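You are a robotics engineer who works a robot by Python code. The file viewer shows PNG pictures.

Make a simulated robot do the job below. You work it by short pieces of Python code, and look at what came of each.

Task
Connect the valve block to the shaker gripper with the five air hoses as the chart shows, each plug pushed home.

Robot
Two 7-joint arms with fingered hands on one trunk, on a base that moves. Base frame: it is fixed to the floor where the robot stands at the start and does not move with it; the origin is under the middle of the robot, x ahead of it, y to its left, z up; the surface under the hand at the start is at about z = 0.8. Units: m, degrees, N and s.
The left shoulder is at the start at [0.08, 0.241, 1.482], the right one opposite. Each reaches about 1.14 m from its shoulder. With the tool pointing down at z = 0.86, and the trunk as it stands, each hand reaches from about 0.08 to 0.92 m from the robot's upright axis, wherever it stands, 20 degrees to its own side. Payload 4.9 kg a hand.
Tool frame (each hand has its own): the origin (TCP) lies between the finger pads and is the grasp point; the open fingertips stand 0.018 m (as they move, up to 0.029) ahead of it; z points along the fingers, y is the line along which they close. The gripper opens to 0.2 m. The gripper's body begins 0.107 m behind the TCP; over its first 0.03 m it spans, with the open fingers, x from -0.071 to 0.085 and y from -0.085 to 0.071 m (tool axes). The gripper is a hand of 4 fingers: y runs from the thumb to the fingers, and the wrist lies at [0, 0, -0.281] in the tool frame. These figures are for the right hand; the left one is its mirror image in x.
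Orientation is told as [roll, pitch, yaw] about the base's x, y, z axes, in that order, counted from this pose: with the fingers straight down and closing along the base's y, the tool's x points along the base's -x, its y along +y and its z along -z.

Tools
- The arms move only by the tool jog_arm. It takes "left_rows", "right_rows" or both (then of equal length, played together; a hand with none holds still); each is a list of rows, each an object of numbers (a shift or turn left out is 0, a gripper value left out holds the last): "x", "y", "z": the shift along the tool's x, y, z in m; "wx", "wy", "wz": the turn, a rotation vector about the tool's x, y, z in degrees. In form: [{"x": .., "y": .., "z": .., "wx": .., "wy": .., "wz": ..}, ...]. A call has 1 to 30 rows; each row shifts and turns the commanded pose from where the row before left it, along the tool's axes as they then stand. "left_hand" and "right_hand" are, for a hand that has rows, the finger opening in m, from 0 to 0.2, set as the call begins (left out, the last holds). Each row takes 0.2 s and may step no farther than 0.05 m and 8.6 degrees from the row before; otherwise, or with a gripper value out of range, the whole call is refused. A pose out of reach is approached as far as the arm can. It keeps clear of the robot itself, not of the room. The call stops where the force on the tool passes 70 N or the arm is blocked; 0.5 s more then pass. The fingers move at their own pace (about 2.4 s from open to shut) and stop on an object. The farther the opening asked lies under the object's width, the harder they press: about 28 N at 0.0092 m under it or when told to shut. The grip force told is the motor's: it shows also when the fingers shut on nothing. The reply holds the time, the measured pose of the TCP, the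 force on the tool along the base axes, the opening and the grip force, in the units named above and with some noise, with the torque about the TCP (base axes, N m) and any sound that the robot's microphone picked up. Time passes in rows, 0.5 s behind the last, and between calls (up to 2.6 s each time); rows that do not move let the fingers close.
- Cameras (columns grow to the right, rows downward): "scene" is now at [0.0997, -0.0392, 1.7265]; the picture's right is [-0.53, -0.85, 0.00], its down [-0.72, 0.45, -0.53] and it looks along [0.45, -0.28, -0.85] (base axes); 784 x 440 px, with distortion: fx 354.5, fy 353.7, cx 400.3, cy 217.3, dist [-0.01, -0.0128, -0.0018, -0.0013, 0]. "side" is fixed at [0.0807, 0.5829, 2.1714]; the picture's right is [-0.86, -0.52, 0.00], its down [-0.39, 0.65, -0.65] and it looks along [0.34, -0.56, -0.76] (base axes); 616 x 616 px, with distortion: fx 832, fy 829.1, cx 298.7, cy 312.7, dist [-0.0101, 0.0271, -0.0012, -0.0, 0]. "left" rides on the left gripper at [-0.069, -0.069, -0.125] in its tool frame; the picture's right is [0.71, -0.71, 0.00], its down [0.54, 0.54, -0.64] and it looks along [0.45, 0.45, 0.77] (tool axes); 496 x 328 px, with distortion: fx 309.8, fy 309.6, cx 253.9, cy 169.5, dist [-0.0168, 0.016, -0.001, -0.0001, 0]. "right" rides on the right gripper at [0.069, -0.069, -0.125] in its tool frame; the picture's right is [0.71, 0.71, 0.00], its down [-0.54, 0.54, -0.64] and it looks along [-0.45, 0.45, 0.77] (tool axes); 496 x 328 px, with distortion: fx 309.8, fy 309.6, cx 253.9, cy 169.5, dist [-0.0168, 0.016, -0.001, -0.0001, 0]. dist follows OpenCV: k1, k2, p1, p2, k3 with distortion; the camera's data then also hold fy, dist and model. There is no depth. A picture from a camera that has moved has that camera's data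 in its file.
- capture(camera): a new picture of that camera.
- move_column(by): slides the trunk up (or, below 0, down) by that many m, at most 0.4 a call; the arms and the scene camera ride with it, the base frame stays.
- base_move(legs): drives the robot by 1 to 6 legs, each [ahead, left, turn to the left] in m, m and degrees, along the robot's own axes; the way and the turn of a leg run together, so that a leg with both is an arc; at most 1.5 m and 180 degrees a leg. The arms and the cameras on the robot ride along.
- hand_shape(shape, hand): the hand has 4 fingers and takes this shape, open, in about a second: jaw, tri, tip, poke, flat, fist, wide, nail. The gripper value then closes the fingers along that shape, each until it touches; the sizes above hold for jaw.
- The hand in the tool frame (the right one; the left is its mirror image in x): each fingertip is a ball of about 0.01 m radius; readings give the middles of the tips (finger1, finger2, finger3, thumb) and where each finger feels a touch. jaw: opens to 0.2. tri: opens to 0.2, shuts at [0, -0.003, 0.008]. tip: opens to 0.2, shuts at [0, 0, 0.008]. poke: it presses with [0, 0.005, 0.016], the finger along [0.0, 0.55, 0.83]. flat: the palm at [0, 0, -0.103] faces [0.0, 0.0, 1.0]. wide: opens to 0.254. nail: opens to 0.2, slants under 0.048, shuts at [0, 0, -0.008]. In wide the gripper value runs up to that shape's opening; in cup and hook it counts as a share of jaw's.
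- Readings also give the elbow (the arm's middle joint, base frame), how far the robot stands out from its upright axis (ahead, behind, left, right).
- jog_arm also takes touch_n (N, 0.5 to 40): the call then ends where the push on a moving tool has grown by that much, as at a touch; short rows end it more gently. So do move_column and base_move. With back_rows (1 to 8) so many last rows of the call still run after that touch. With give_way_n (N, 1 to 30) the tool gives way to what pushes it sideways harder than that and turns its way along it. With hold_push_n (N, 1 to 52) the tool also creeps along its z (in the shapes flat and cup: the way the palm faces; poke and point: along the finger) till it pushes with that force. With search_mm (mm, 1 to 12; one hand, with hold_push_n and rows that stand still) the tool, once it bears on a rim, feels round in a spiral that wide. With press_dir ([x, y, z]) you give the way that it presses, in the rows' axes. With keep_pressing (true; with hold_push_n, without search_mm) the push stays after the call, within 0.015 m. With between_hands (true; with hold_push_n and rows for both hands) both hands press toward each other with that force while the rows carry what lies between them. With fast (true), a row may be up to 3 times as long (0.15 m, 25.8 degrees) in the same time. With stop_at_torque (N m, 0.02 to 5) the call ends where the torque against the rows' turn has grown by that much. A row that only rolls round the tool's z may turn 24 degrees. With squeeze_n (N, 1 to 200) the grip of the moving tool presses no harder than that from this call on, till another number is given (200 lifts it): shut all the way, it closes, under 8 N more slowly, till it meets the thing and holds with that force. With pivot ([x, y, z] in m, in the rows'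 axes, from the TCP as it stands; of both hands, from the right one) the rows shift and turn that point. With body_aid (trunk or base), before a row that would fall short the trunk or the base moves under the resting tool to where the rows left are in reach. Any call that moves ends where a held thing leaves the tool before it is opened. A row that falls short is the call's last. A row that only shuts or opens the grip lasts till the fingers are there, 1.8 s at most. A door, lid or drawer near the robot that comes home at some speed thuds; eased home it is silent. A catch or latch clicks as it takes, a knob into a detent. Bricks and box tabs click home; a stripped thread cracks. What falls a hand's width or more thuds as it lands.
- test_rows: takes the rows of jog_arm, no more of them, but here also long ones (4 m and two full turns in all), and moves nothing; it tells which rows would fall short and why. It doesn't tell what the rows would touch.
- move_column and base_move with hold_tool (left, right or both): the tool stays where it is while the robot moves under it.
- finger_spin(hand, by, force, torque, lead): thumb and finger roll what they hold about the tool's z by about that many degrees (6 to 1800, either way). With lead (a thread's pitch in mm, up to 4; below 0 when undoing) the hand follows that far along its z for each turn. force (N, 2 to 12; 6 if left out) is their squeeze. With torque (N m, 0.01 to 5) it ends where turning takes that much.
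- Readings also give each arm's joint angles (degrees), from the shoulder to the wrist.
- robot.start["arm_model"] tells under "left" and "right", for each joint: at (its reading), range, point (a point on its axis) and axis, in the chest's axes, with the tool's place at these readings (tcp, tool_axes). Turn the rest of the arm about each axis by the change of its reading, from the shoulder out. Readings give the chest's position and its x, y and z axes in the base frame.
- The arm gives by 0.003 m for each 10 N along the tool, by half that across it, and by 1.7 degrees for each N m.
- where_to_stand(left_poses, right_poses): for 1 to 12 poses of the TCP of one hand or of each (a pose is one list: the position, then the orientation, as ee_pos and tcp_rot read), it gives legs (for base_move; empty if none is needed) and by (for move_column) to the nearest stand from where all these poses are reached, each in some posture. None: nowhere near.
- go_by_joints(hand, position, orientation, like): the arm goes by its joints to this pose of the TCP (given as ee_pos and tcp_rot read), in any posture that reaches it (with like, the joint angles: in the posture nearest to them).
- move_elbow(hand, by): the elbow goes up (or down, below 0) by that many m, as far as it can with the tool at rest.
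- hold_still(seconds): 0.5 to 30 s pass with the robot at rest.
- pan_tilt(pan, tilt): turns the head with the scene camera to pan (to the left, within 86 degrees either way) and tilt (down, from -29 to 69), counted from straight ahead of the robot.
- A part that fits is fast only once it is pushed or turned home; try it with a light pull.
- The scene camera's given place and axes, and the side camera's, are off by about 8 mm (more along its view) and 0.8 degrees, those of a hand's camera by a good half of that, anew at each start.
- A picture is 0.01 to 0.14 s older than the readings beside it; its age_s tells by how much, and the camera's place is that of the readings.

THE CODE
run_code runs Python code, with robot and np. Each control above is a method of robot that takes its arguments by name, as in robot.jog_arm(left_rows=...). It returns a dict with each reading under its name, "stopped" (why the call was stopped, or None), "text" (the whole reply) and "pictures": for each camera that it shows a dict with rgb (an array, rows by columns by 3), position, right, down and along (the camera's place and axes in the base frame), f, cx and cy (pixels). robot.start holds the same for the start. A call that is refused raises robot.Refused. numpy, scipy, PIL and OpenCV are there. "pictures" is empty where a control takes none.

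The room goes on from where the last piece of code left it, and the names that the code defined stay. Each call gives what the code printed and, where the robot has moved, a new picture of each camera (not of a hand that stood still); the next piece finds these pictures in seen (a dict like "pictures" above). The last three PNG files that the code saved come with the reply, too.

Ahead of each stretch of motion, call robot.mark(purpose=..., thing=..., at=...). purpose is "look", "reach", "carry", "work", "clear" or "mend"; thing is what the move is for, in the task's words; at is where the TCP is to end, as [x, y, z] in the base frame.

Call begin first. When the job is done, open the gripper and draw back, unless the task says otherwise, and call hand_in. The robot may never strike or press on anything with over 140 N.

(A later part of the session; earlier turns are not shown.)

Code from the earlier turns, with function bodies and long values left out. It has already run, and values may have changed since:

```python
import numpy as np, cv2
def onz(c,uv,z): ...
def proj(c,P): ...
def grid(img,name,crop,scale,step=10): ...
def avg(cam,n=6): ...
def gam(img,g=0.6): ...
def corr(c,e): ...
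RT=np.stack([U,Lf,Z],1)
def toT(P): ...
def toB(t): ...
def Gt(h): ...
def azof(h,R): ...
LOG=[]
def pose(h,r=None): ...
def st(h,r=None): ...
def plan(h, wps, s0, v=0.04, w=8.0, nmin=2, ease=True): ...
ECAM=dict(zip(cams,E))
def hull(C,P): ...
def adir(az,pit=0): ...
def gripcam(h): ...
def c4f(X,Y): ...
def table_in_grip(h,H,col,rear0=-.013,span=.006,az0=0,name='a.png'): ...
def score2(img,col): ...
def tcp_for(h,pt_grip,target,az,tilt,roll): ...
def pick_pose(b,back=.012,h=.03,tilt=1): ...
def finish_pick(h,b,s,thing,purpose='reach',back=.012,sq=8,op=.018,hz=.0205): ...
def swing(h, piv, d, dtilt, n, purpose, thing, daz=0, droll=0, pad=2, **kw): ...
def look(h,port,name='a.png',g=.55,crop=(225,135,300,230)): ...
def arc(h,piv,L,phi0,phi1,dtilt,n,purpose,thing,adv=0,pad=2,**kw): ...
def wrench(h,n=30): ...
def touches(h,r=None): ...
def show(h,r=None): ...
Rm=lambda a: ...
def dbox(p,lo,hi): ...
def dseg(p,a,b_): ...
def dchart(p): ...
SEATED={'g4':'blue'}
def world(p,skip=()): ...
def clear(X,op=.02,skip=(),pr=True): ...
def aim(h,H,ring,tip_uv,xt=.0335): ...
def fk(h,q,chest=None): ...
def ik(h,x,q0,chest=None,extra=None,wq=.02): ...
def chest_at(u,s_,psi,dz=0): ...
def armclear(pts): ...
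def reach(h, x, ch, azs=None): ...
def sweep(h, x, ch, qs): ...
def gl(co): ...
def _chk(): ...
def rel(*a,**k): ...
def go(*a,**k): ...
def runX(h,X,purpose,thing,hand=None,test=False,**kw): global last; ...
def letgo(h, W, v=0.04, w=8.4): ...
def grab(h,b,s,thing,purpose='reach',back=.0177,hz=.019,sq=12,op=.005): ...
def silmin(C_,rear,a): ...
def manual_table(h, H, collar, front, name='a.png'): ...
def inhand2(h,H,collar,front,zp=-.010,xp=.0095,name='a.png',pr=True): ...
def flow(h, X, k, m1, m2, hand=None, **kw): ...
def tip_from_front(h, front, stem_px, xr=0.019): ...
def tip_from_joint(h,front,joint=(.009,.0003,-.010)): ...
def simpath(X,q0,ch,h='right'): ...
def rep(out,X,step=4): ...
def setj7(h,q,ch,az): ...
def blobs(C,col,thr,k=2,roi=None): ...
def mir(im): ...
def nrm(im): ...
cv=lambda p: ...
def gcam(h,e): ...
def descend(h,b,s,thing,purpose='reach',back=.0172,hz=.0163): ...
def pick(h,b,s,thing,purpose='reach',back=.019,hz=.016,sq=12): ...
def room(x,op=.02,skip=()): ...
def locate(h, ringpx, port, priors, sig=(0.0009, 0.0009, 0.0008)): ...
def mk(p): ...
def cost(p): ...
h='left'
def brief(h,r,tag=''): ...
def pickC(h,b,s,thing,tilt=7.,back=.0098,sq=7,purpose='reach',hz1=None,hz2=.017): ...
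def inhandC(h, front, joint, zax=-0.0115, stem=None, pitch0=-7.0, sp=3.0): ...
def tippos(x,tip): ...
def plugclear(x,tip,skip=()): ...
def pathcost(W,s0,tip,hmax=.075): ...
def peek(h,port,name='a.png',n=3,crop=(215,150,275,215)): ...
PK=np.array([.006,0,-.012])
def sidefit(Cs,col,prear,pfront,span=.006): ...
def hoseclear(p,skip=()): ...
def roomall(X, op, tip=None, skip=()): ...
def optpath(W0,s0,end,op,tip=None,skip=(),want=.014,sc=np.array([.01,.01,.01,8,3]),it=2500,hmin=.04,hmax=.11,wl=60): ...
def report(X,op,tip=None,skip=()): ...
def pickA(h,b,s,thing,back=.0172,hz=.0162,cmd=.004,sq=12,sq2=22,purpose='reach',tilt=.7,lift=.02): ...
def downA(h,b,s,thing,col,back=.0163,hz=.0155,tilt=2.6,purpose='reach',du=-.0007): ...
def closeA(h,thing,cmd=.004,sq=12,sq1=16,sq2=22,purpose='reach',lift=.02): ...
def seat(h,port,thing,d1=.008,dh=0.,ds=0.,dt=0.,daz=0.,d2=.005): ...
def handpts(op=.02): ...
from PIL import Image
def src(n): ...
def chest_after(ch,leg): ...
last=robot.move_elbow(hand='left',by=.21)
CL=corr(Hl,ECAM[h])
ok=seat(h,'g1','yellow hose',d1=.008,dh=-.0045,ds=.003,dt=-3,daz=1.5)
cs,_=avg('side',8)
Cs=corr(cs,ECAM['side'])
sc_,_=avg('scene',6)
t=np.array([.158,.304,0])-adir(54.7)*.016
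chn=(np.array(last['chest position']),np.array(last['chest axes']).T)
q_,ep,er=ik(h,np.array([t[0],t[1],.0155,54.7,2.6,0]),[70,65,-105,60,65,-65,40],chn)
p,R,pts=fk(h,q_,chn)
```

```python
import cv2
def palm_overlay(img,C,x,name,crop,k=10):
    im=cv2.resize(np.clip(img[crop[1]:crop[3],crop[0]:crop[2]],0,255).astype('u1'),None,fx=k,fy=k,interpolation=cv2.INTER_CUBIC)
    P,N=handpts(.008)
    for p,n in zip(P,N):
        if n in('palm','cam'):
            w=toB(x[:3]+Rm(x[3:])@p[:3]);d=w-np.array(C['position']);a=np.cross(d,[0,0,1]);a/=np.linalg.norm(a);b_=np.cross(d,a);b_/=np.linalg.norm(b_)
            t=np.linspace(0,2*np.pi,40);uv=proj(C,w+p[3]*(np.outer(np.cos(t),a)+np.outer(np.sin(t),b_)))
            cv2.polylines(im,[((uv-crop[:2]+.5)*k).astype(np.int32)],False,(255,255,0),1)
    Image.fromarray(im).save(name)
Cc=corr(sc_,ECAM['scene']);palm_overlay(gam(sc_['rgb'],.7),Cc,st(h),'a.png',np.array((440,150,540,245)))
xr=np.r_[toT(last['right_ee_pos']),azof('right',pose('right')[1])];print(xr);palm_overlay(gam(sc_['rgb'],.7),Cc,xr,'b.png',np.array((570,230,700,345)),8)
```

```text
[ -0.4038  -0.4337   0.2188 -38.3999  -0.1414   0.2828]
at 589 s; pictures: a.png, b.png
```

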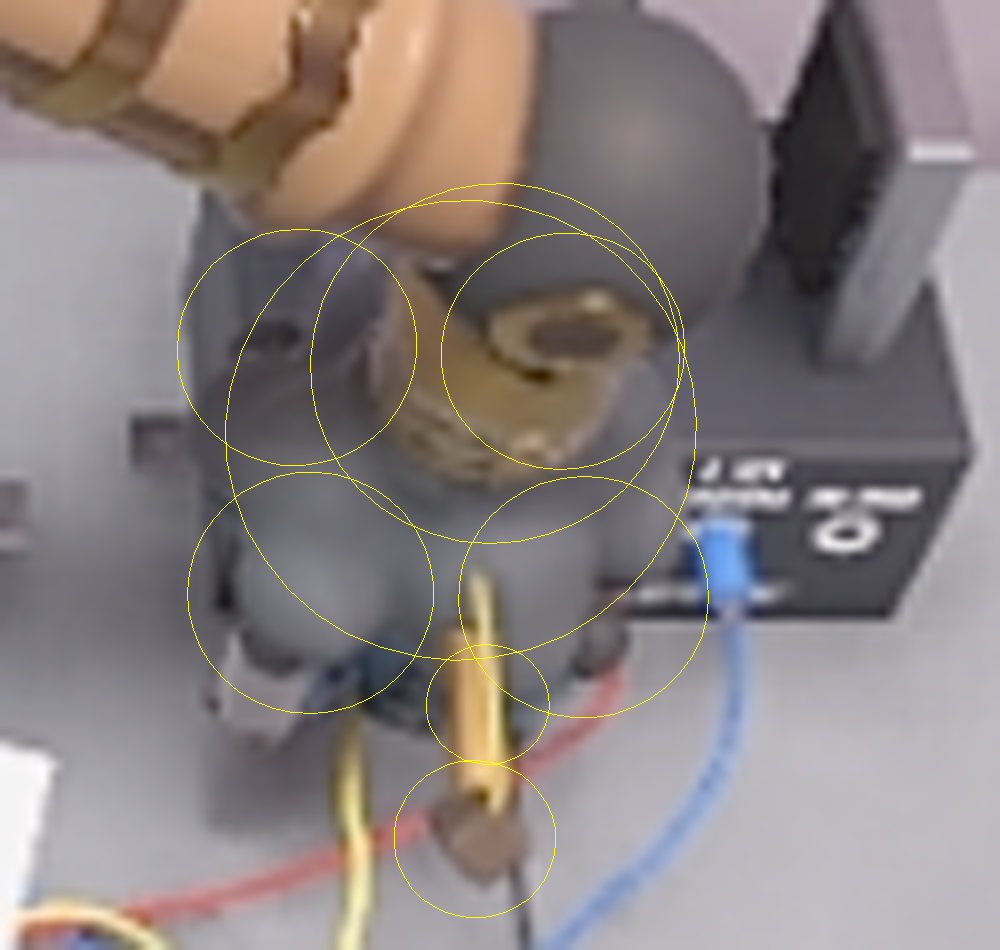

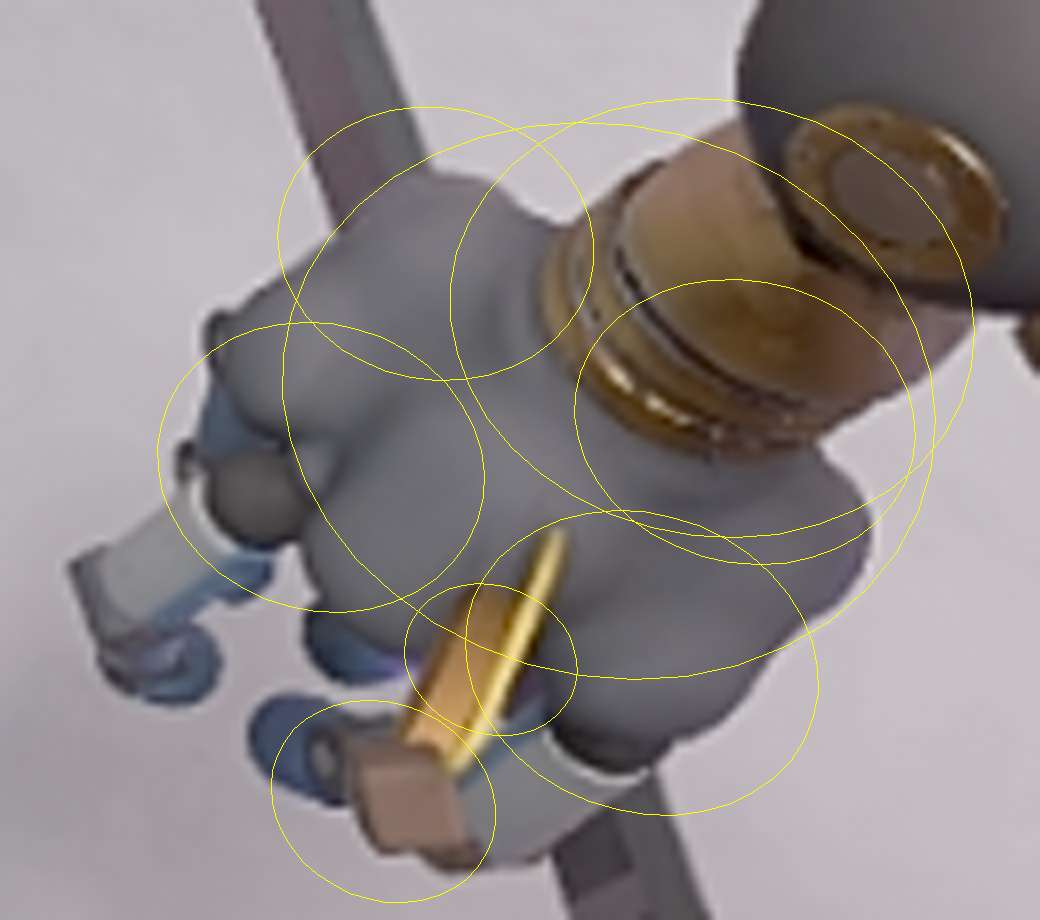

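```python
s0=st(h);bG=(.158,.3037,54.7);t=np.array([bG[0],bG[1],0])-adir(bG[2])*.0185
X0=[s0,s0,s0+[-.0005,0,.003,0,-1,0],s0+[0,0,.012,0,-3,0]]
X1=plan(h,[(-.058,s0[1]+.004,.105,2,6),(-.058,-.16,.148,12,1),(-.03,0,.168,32,0),(.055,.17,.15,48,1),(.122,.27,.075,54,2),(t[0],t[1],.037,54.7,2,0)],X0[-1],v=.042)
XA=np.vstack([X0,X1]);report(XA,.026,skip=('g1',));print(len(XA))
sp=simpath(np.vstack([XA,[[t[0],t[1],.0155,54.7,3,0]]]),last[h+'_joint angles'],chn,h);print(sp[-1][0].round(),sp[-1][3].round(3),[int(x[4]*1e3) for x in sp],max(x[1] for x in sp))
print(runX(h,XA,'reach','x',test=True))
```

```text
hard [15, 15, 16, 16, 22, 38, 34, 42, 44, 41, 36, 30, 26, 22, 24, 41, 63, 57, 39, 21, 9, 3]
soft [12, 12, 14, 20, 32, 62, 91, 89, 91, 94, 96, 95, 93, 91, 99, 99, 99, 99, 99, 99, 99, 99]
plug [50, 50, 50, 50, 50, 50, 50, 50, 50, 50, 50, 50, 50, 50, 50, 50, 50, 50, 50, 50, 50, 50]
22
[  64.   68. -111.   47.   84.  -60.   30.] [-0.213  0.354  0.502] [114, 114, 118, 130, 145, 172, 188, 191, 193, 194, 194, 192, 190, 178, 159, 139, 120, 102, 84, 66, 54, 48, 51] 0.0016961558472377352
every row is in reach
left fingertips at the last pose, as now bent (base frame): [[0.953, -0.251, 0.828], [0.963, -0.245, 0.828], [0.955, -0.235, 0.827], [0.944, -0.24, 0.827]]
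at 589 s; pictures: scene, side
```

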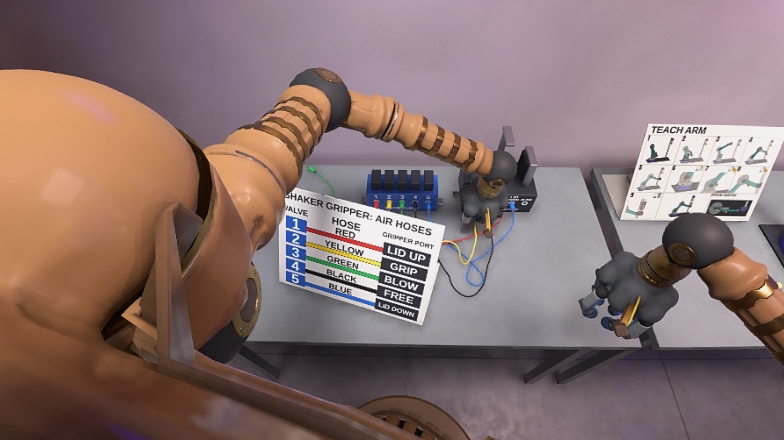

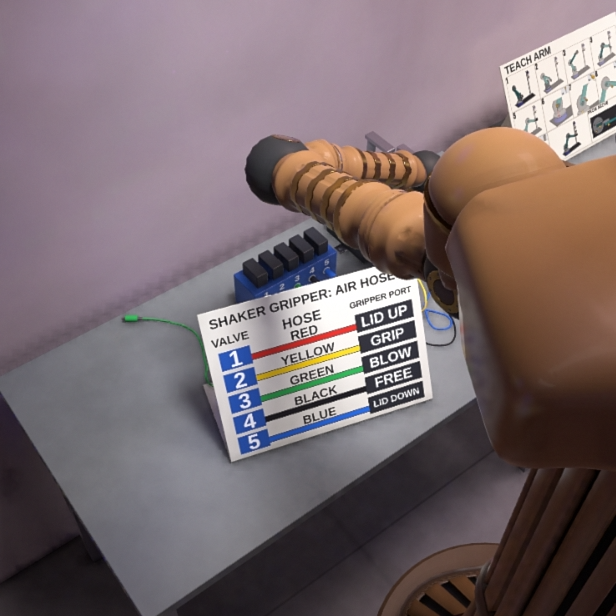

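```python
X1=plan(h,[(-.058,s0[1]+.004,.105,2,6),(-.058,-.16,.148,12,1),(-.03,0,.168,32,0),(.055,.17,.15,48,1),(.120,.27,.075,54,2),(t[0]-.003,t[1],.037,54.7,2,0)],X0[-1],v=.042)
X1=np.vstack([X1[:-1],(X1[-2]+2*X1[-1])/3,X1[-1]])
XA=np.vstack([X0,X1])
r=runX(h,XA+np.array([.002,0,0,0,0,0]),'reach','green hose',hand=.026)
Hl,_=avg(h,4);b,c_,s=table_in_grip(h,Hl,'green',rear0=.02,span=.008)
```

```text
left T [ 0.1446  0.2909  0.0339 54.8831  1.8384  0.1417] F(T) [ 0.2 -0.7 -0.6]  M [ 0.    0.02 -0.06] open 0.0264 grip 0.1
  j [67.1, 70.0, -110.4, 52.3, 83.3, -61.5, 31.9] elbow [-0.215  0.374  0.515] stopped None t 593.7 
  tips [[-16.7, -15.7, -8.1], [17.0, -15.6, -7.8], [16.0, 16.3, -8.3], [-16.8, 16.3, -8.7]]
  touch [None, None, None, None]
plug rear u,s,az [156.69 301.38  53.46] score 0.061
tool [ 0.1435  0.2906  0.0333 54.9441  1.8409  0.2072] centre in grip frame [ 28.6  -5.  -25.2] yaw -1.5
at 594 s; pictures: scene, left, side, a.png
```

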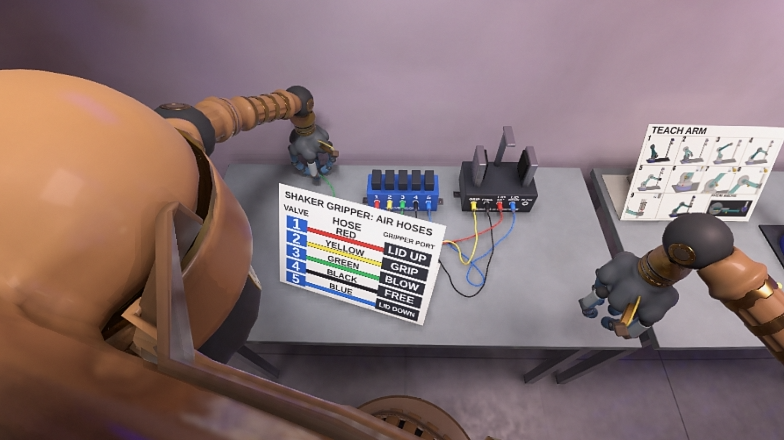

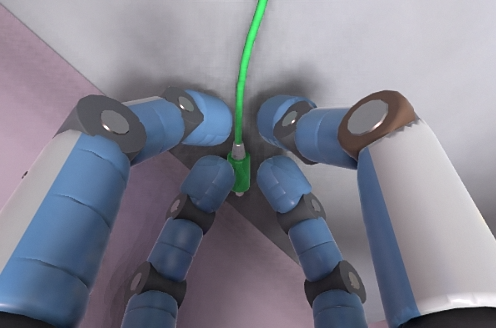

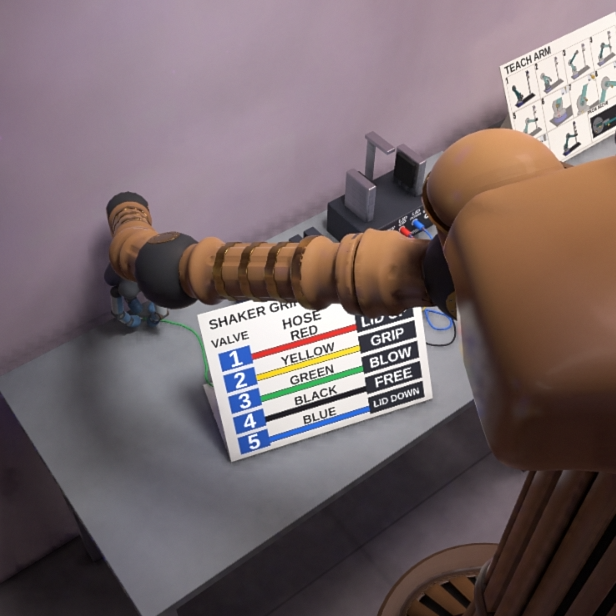

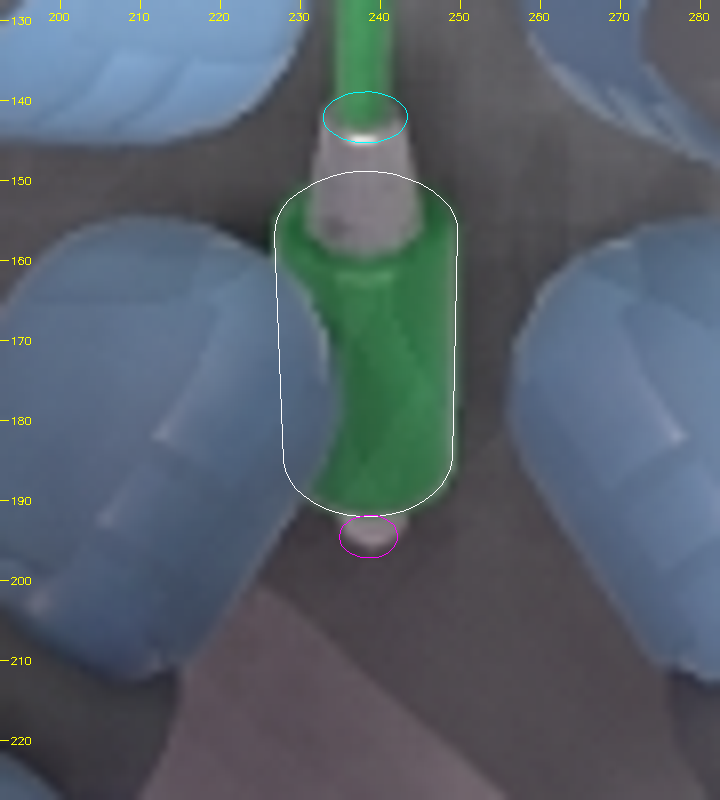

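```python
r,b2,s2=downA(h,b,s,'green hose','green',back=.0152,tilt=2.8,du=-.001)
print(r[h+'_moment'])
```

```text
down 594.7 u146.8 s290.3 h20.2 az54 ti2 F [-0.9 -1.2  8.5] op 0.027 g 0.0 [[-15, -15, -8], [17, -16, -8], [16, 16, -8], [-15, 15, -8]] [[-18, -10, -19], None, None, [-20, 12, -18]]  
plug rear u,s,az [157.23 300.56  53.87] score 0.065
tool [ 0.1476  0.288   0.0196 53.6     2.3077  0.0095] centre in grip frame [ 28.3  -0.3 -11.8] yaw 0.3
rear ahead 15.8 left -0.3
[-0.09, 0.2, -0.03]
at 595 s; pictures: scene, left, side, a.png
```

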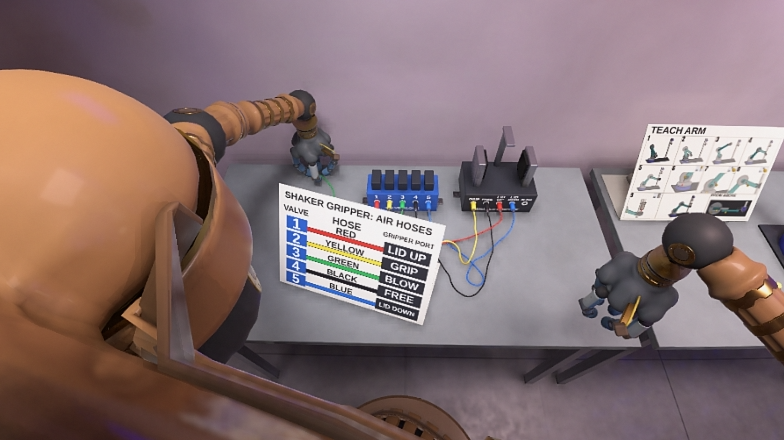

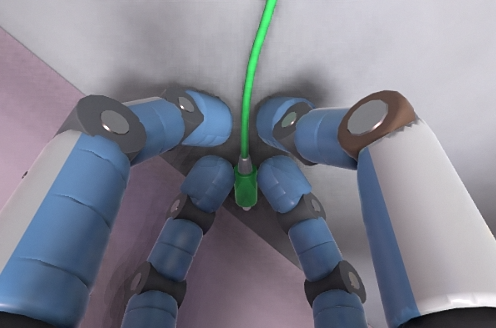

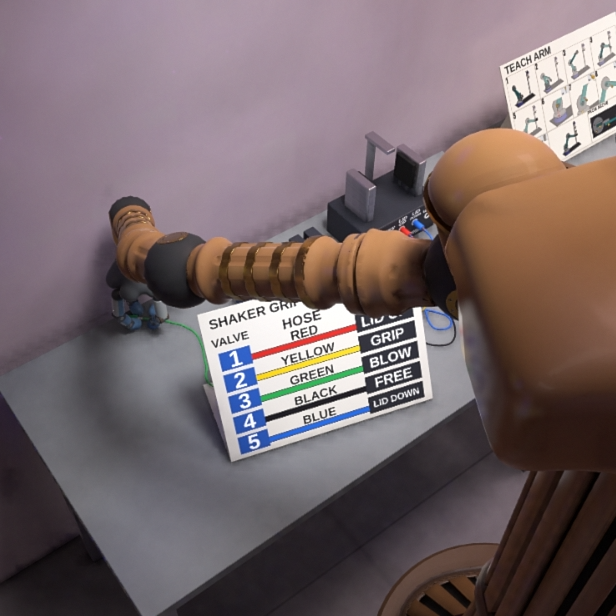

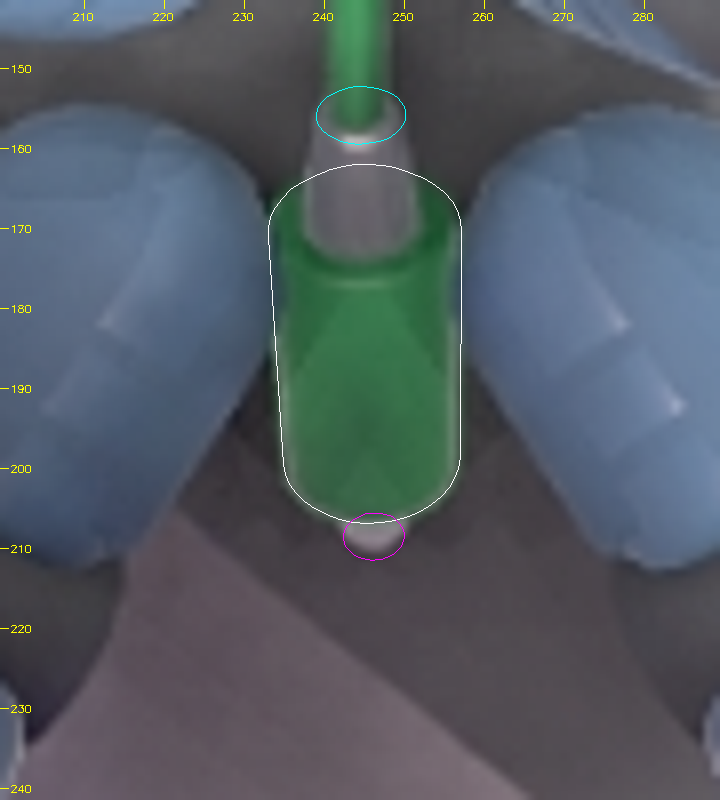

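```python
ok=closeA(h,'green hose');print(ok)
Hl,_=avg(h,4);grid(Hl['rgb'],'a.png',(195,110,295,230),8)
```

```text
pinch 595.6 u149.2 s289.2 h20.7 az54 ti2 F [ 0.2  0.2 10. ] op 0.008 g 6.0 [[-9, -9, -8], [9, -11, -9], [10, 12, -9], [-10, 10, -8]] [[-11, -4, -17], [9, -9, -15], [7, 10, -17], [-13, 6, -19]]  
shut 597.0 u148.4 s289.7 h17.7 az53 ti3 F [-0.3  0.2  6.4] op 0.007 g 15.1 [[-7, -5, -5], [6, -7, -7], [7, 7, -7], [-6, 8, -6]] [None, None, None, None]  
shut 597.7 u148.6 s289.4 h17.6 az53 ti3 F [0.2 0.3 5.7] op 0.0065 g 20.5 [[-7, -6, -6], [6, -7, -6], [7, 7, -7], [-6, 5, -7]] [None, None, None, None]  
lift 598.8 u147.5 s289.8 h25.2 az53 ti3 F [ 0.2 -1.4 -0.1] op 0.0006 g 0.1 [[-6, -8, -9], [11, -9, -8], [11, 9, -10], [-7, 7, -9]] [None, None, None, None]  stopped in row 4 (left hand): the held thing left the tool; the commanded pose is now the measured one
False
at 599 s; pictures: scene, left, side, a.png
```

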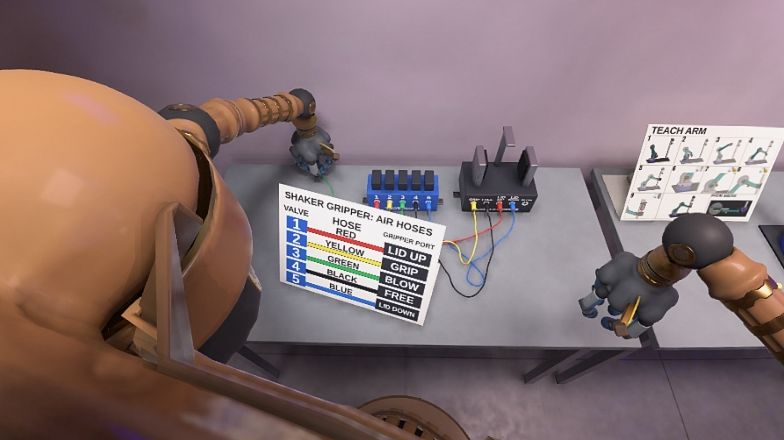

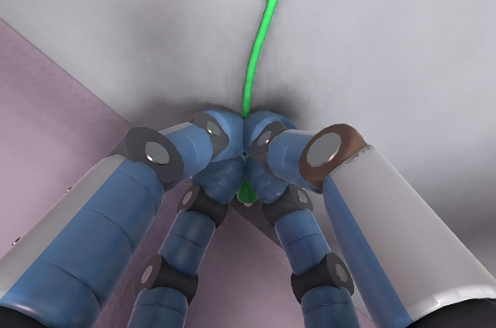

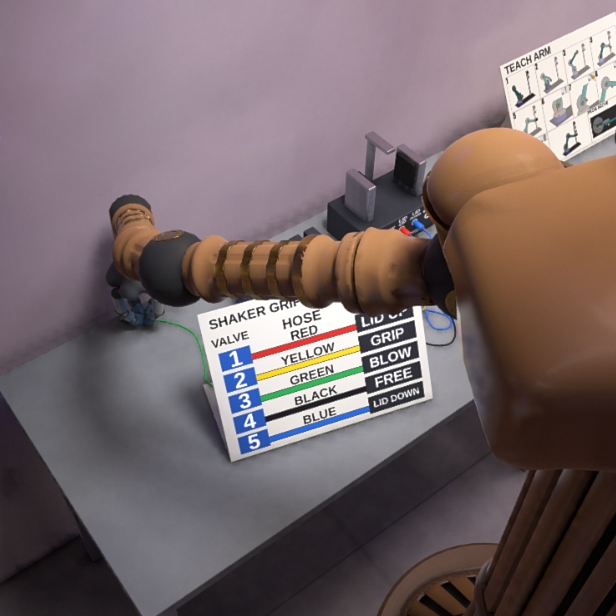

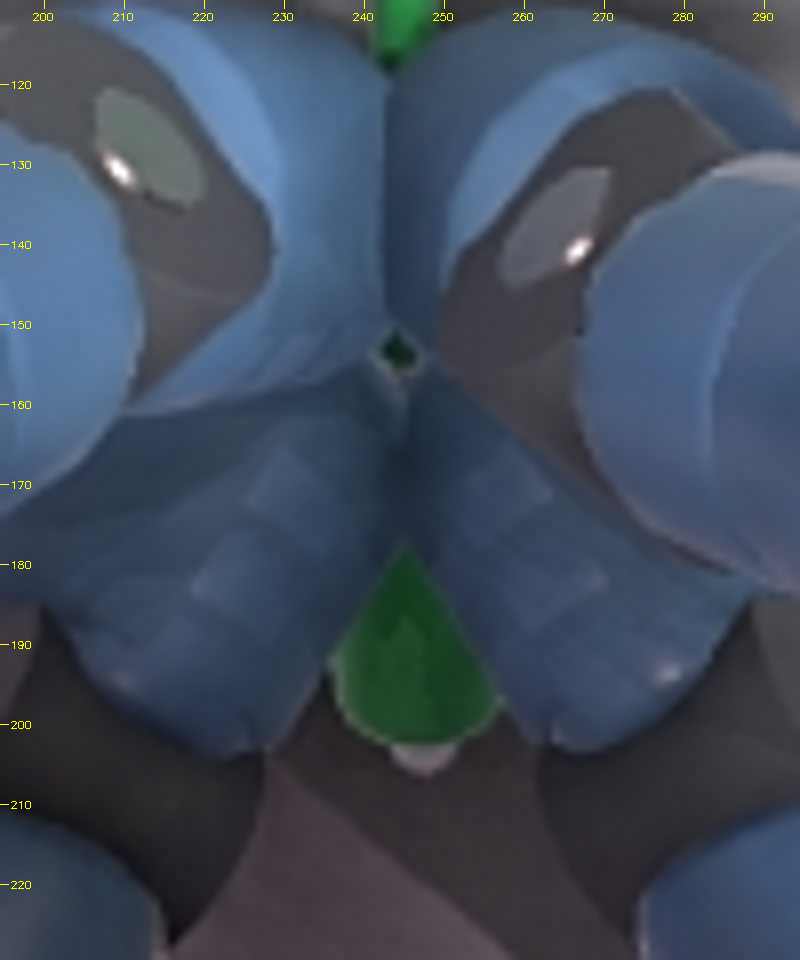

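```python
r=rel(h,[[-.001,-.0015,.007],[0,0,.001]],'mend','green hose',hand=.026,quiet=True);brief(h,r,'open')
Hl,_=avg(h,4);b,c_,s=table_in_grip(h,Hl,'green',rear0=.019,span=.006)
```

```text
open 600.5 u146.0 s285.8 h34.2 az53 ti3 F [0.  0.2 0.6] op 0.0255 g 0.1 [[-18, -17, -9], [15, -17, -8], [17, 16, -8], [-16, 15, -8]] [None, None, None, None]  
plug rear u,s,az [157.48 303.92  53.74] score 0.068
tool [ 0.1449  0.286   0.033  53.4028  2.5853 -0.0203] centre in grip frame [ 33.7   0.6 -25.6] yaw 0.3
at 600 s; pictures: scene, left, side, a.png
```

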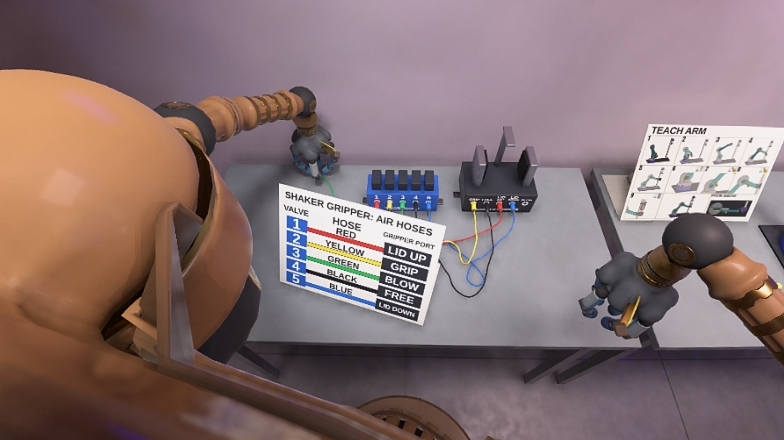

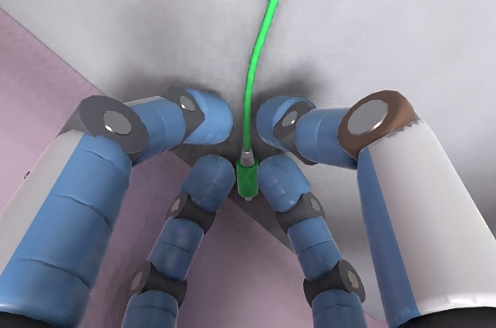

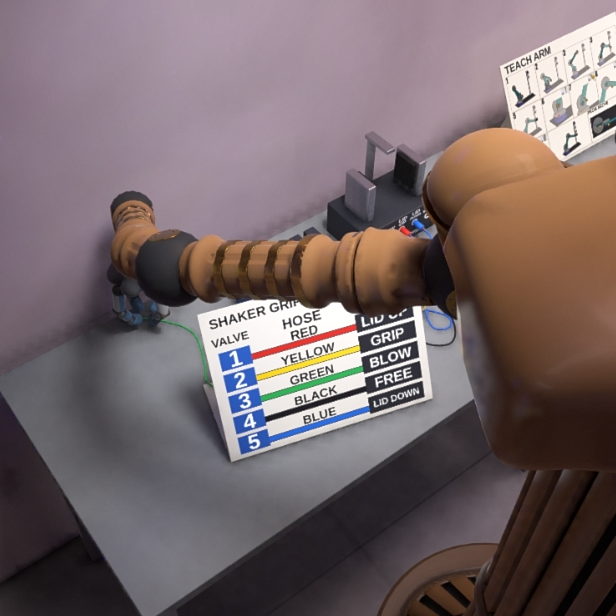

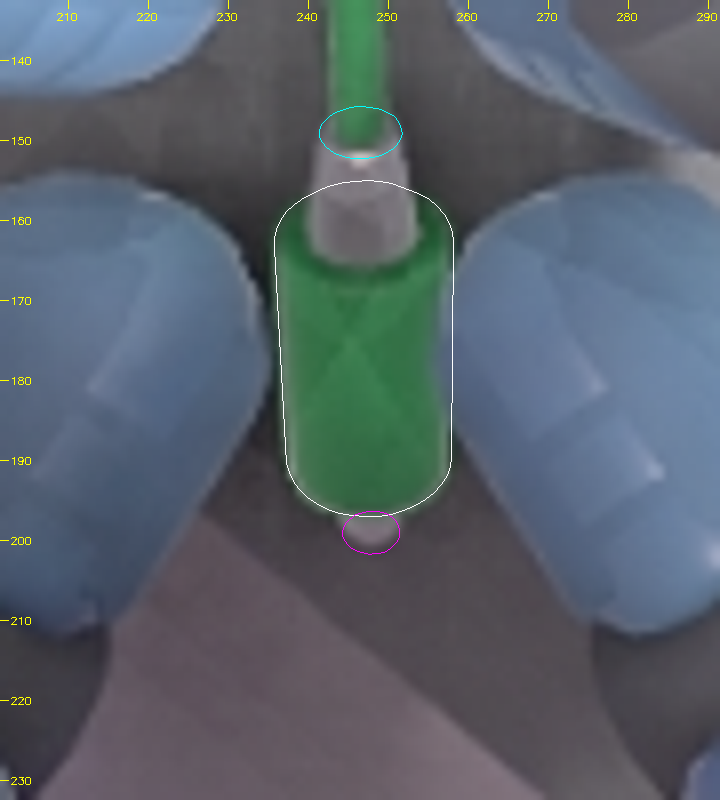

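```python
r,b2,s2=downA(h,b,s,'green hose','green',back=.0150,hz=.0138,tilt=3.4,du=-.001,purpose='mend')
print(r[h+'_moment'])
```

```text
down 601.5 u147.7 s291.7 h20.2 az54 ti3 F [-1.6 -2.8 11.1] op 0.0259 g 0.1 [[-16, -15, -8], [15, -17, -8], [17, 16, -8], [-15, 16, -7]] [[-19, -10, -19], None, None, [-21, 12, -19]]  
plug rear u,s,az [158.43 304.88  53.49] score 0.063
tool [ 0.1477  0.2914  0.0202 53.8119  3.2419  0.0288] centre in grip frame [ 29.5  -0.8 -12.9] yaw -0.3
rear ahead 17.2 left -0.7
[-0.12, 0.26, -0.01]
at 601 s; pictures: scene, left, side, a.png
```

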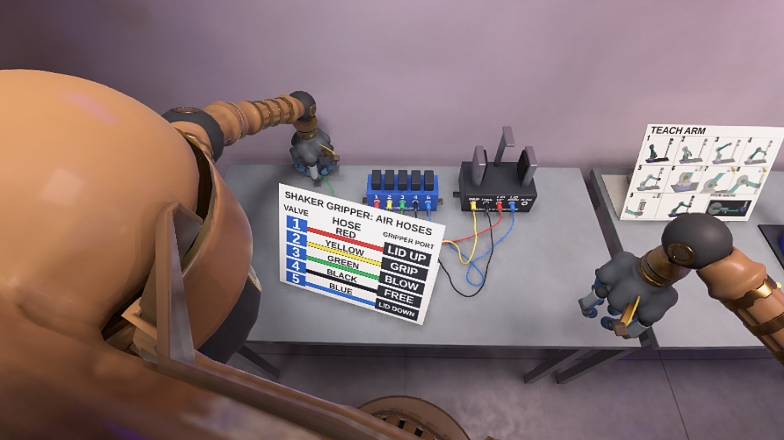

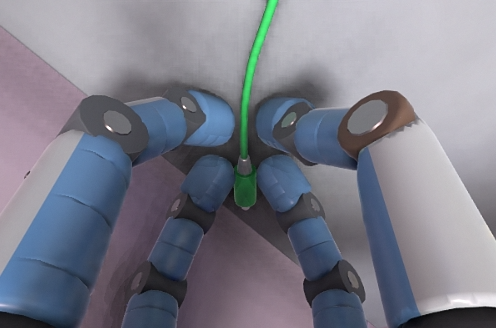

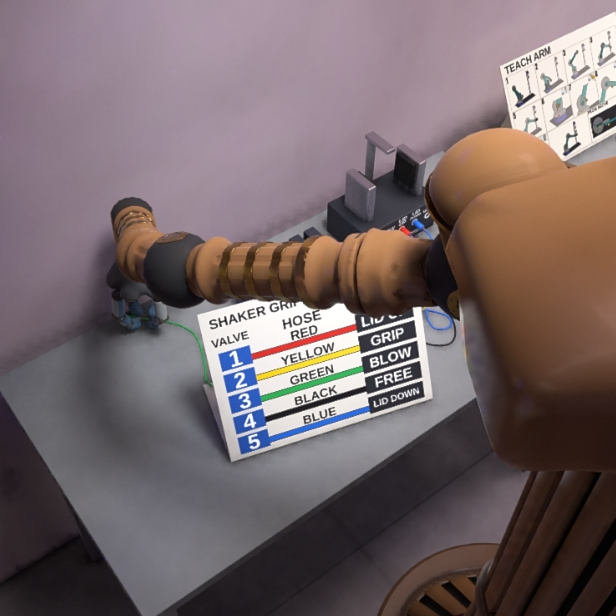

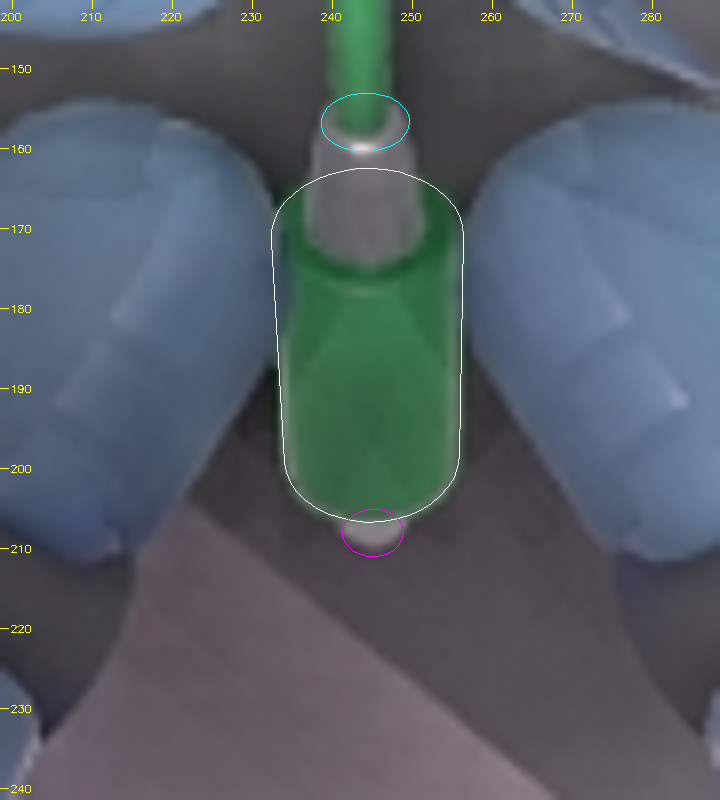

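```python
ok=closeA(h,'green hose',purpose='mend');print(ok)
Hl,_=avg(h,4);grid(Hl['rgb'],'a.png',(195,110,295,230),8)
```

```text
pinch 602.4 u148.2 s292.0 h18.2 az54 ti3 F [-1.2 -2.   7.8] op 0.0114 g 5.1 [[-9, -8, -7], [10, -10, -8], [9, 11, -8], [-9, 9, -7]] [[-10, -3, -15], [9, -5, -10], [8, 6, -12], [-12, 4, -16]]  
shut 603.4 u148.4 s293.0 h18.3 az54 ti4 F [-1.8 -0.1  7.4] op 0.007 g 12.0 [[-7, -7, -6], [7, -9, -7], [7, 9, -7], [-7, 7, -6]] [None, None, [4, 6, -10], None]  
shut 604.2 u148.4 s292.7 h17.8 az54 ti4 F [-1.4 -0.8  7. ] op 0.0072 g 19.0 [[-6, -6, -6], [7, -7, -6], [7, 7, -7], [-6, 6, -6]] [None, None, None, None]  
lift 605.3 u148.1 s292.8 h22.3 az54 ti4 F [-0.5 -0.1  4.9] op 0.0001 g 0.0 [[-7, -7, -11], [9, -9, -9], [8, 8, -11], [-7, 7, -10]] [[-8, -3, -16], None, None, None]  stopped in row 3 (left hand): the held thing left the tool; the commanded pose is now the measured one
False
at 606 s; pictures: scene, left, side, a.png
```

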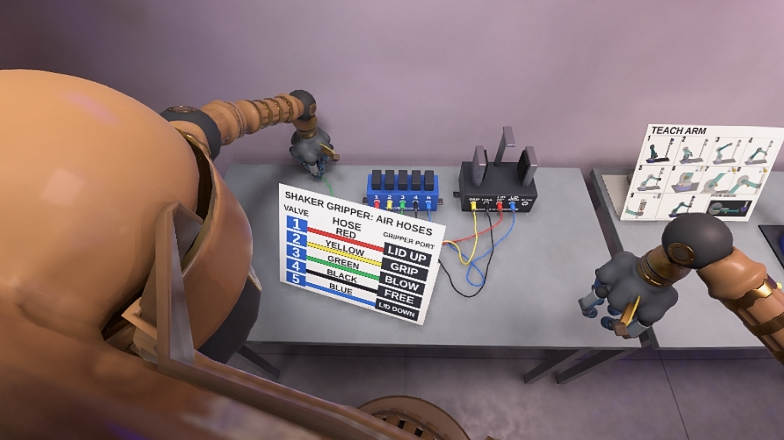

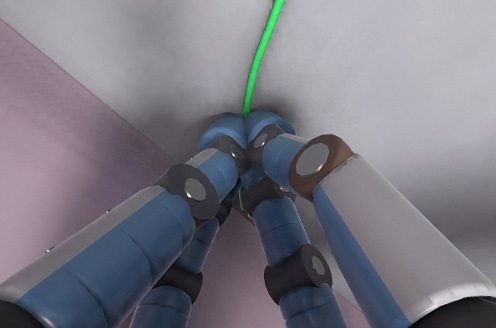

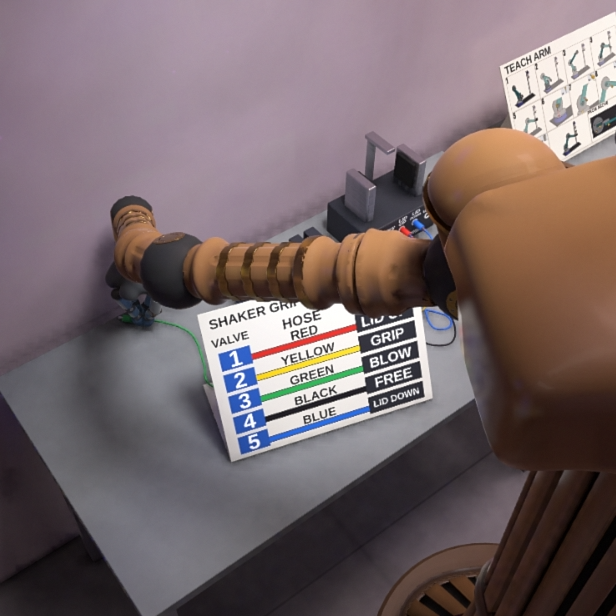

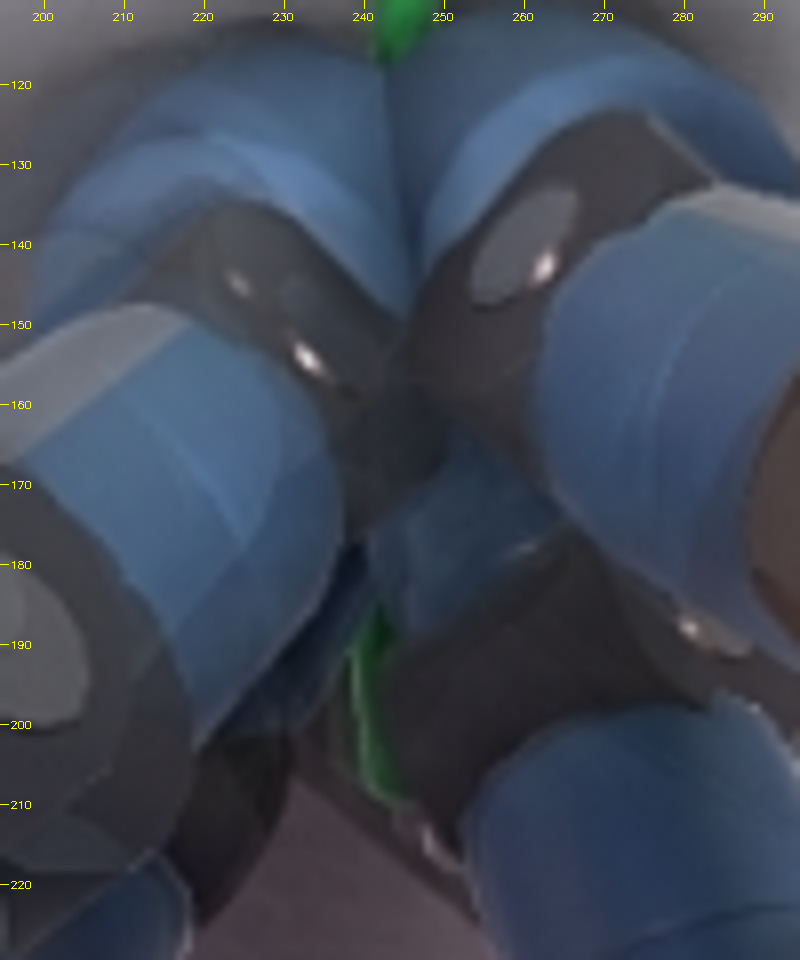

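```python
def sep(r,hh):
    t=np.array(r[hh+'_fingertips'])@Gt(hh)*1000;F=t[t[:,0]>0];R_=t[t[:,0]<0]
    return (abs(F[0,1]-F[1,1]) if len(F)==2 else -1),(abs(R_[0,1]-R_[1,1]) if len(R_)==2 else -1),t[:,2].mean()
for hh in ('right','left'):
  for i in range(1,len(LOG)-1):
    a,b_=LOG[i-1],LOG[i]
    if hh+'_opening' not in a or hh+'_opening' not in b_: continue
    if .022<a[hh+'_opening']<.031 and b_[hh+'_opening']<.0185 and a[hh+'_ee_pos'][2]<.823 and a[hh+'_force'][2]>2:
        s_=st(hh,a);F=Rm([s_[3],0,0]).T@(np.array(a[hh+'_force'])@RT)
        out='%s t%.0f u%.2f s%.2f az%.0f ti%.1f ro%.1f F%s |'%(hh[0],a['time_s'],s_[0],s_[1],s_[3],s_[4],s_[5],F.round().astype(int).tolist())
        for r_ in LOG[i:i+5]:
            if r_[hh+'_opening']>.02: break
            f,rr,z=sep(r_,hh);out+=' [op%.0f f%.0f r%.0f g%.0f Fz%.0f h%.0f]'%(r_[hh+'_opening']*1e3,f,rr,r_[hh+'_gripper_force'],r_[hh+'_force'][2],(r_[hh+'_ee_pos'][2]-.8)*1e3)
        print(out)
```

```text
r t38 u-0.25 s-0.29 az45 ti5.1 ro-5.1 F[0, -1, 2] | [op7 f105 r109 g17 Fz4 h20] [op4 f106 r105 g5 Fz6 h22]
r t54 u-0.17 s-0.23 az54 ti3.9 ro-4.2 F[1, 0, 2] | [op9 f101 r104 g5 Fz4 h20] [op8 f93 r93 g6 Fz0 h41] [op8 f91 r93 g6 Fz0 h40] [op8 f102 r104 g3 Fz0 h65] [op8 f102 r104 g3 Fz-1 h60]
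r t170 u-0.20 s-0.37 az152 ti0.3 ro0.4 F[0, 1, 6] | [op12 f18 r16 g7 Fz2 h17] [op7 f17 r15 g5 Fz-0 h36] [op5 f18 r18 g0 Fz1 h64]
r t220 u-0.22 s-0.48 az146 ti-0.4 ro-0.2 F[-2, -2, 9] | [op10 f16 r18 g8 Fz7 h18] [op8 f15 r17 g12 Fz7 h18] [op6 f15 r16 g12 Fz0 h38] [op6 f14 r16 g12 Fz-0 h57] [op6 f14 r16 g12 Fz1 h65]
l t255 u-0.33 s0.40 az179 ti0.1 ro0.0 F[0, 0, 13] | [op11 f17 r16 g9 Fz7 h19] [op17 f25 r26 g0 Fz3 h19] [op17 f25 r27 g0 Fz6 h19] [op7 f20 r16 g0 Fz6 h20] [op19 f23 r19 g10 Fz2 h18]
l t273 u-0.33 s0.40 az-175 ti-0.2 ro-0.1 F[0, -2, 9] | [op16 f19 r15 g6 Fz3 h16] [op0 f11 r14 g12 Fz21 h24] [op0 f14 r16 g12 Fz-0 h50]
l t289 u-0.34 s0.40 az180 ti0.1 ro0.1 F[2, -1, 10] | [op15 f13 r17 g12 Fz2 h17] [op6 f13 r14 g13 Fz2 h20] [op18 f26 r27 g0 Fz0 h21] [op18 f26 r27 g0 Fz3 h20] [op9 f20 r16 g4 Fz1 h20]
l t410 u-0.09 s0.05 az-83 ti0.4 ro0.1 F[-3, -1, 12] | [op9 f23 r18 g7 Fz14 h19] [op7 f15 r14 g17 Fz9 h16] [op7 f15 r14 g10 Fz-0 h36] [op6 f13 r12 g22 Fz0 h66] [op6 f13 r12 g22 Fz-1 h66]
l t436 u-0.03 s0.25 az-47 ti0.6 ro0.2 F[0, 0, 9] | [op11 f22 r20 g12 Fz8 h20] [op9 f15 r15 g18 Fz6 h17] [op8 f14 r15 g10 Fz2 h35] [op5 f14 r16 g10 Fz0 h69] [op5 f14 r16 g10 Fz1 h69]
l t458 u0.06 s0.38 az41 ti0.5 ro-0.2 F[0, 1, 6] | [op9 f22 r20 g7 Fz8 h20] [op8 f16 r13 g14 Fz2 h18] [op0 f13 r14 g22 Fz0 h39]
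l t466 u0.06 s0.38 az44 ti0.6 ro-0.1 F[-3, 1, 10] | [op8 f23 r20 g10 Fz7 h19] [op8 f13 r12 g18 Fz6 h17] [op0 f15 r15 g0 Fz1 h22]
l t473 u0.07 s0.38 az43 ti3.9 ro0.1 F[-2, 2, 12] | [op10 f21 r18 g5 Fz8 h20] [op0 f15 r15 g0 Fz12 h21]
l t478 u0.07 s0.38 az39 ti2.3 ro0.2 F[-2, 2, 12] | [op10 f25 r19 g9 Fz11 h20] [op10 f16 r16 g14 Fz9 h18] [op9 f13 r17 g20 Fz9 h18] [op9 f14 r17 g9 Fz-0 h34] [op6 f14 r15 g10 Fz-0 h71]
l t522 u-0.17 s0.42 az112 ti2.1 ro-0.2 F[-1, 0, 10] | [op8 f22 r21 g5 Fz13 h19] [op7 f16 r16 g12 Fz9 h19] [op7 f15 r14 g20 Fz7 h17] [op8 f15 r15 g10 Fz-0 h35] [op6 f17 r14 g10 Fz0 h77]
l t574 u-0.02 s0.19 az75 ti2.1 ro-0.2 F[-1, 0, 8] | [op8 f20 r20 g5 Fz9 h20] [op8 f16 r16 g12 Fz6 h18] [op8 f16 r15 g18 Fz4 h18] [op6 f17 r15 g10 Fz-1 h37] [op5 f14 r14 g10 Fz1 h66]
l t595 u0.15 s0.29 az54 ti2.2 ro0.1 F[-2, 0, 8] | [op8 f22 r19 g6 Fz10 h21] [op7 f15 r13 g15 Fz6 h18] [op6 f15 r11 g20 Fz6 h18] [op1 f18 r14 g0 Fz-0 h25]
l t602 u0.15 s0.29 az54 ti3.2 ro-0.1 F[-3, 0, 11] | [op11 f21 r18 g5 Fz8 h18] [op7 f18 r14 g12 Fz7 h18] [op7 f15 r12 g19 Fz7 h18] [op0 f17 r14 g0 Fz5 h22]
at 606 s; pictures: none, as the robot has not moved
```

```python
s0=st(h);print(s0.round(4))
sA=s0+[0,0,-.0022,0,-1.5,0]
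X=np.vstack([sA,plan(h,[(.122,.262,sA[2],43,1,0),(.070,.236,sA[2],22,0,0)],sA,v=.013,w=5)]);print(len(X));report(X,-1)
r=runX(h,X,'mend','green hose',squeeze_n=12)
Hl,_=avg(h,4);CL=corr(Hl,ECAM[h]);grid(Hl['rgb'],'a.png',(0,0,496,328),3,step=50)
```

```text
[ 0.1481  0.2928  0.0223 53.9454  3.6057 -0.069 ]
11
hard [2, 5, 10, 17, 26, 36, 47, 59, 69, 68, 67]
soft [99, 99, 99, 99, 99, 99, 99, 99, 99, 99, 99]
plug [50, 50, 50, 50, 50, 50, 50, 50, 50, 50, 50]
left T [ 0.0722  0.2365  0.0218 21.9989  0.3536  0.3536] F(T) [3.4 0.4 8. ]  M [ 0.02 -0.06  0.01] open 0.0001 grip 11.8
  j [73.0, 71.2, -116.4, 71.0, 78.2, -59.6, 13.8] elbow [-0.242  0.412  0.521] stopped None t 608.5 
  tips [[-4.2, -5.3, -10.9], [9.1, -7.6, -8.8], [6.6, 3.7, -11.6], [-6.4, 6.9, -10.9]]
  touch [None, None, None, None]
at 609 s; pictures: scene, left, side, a.png
```

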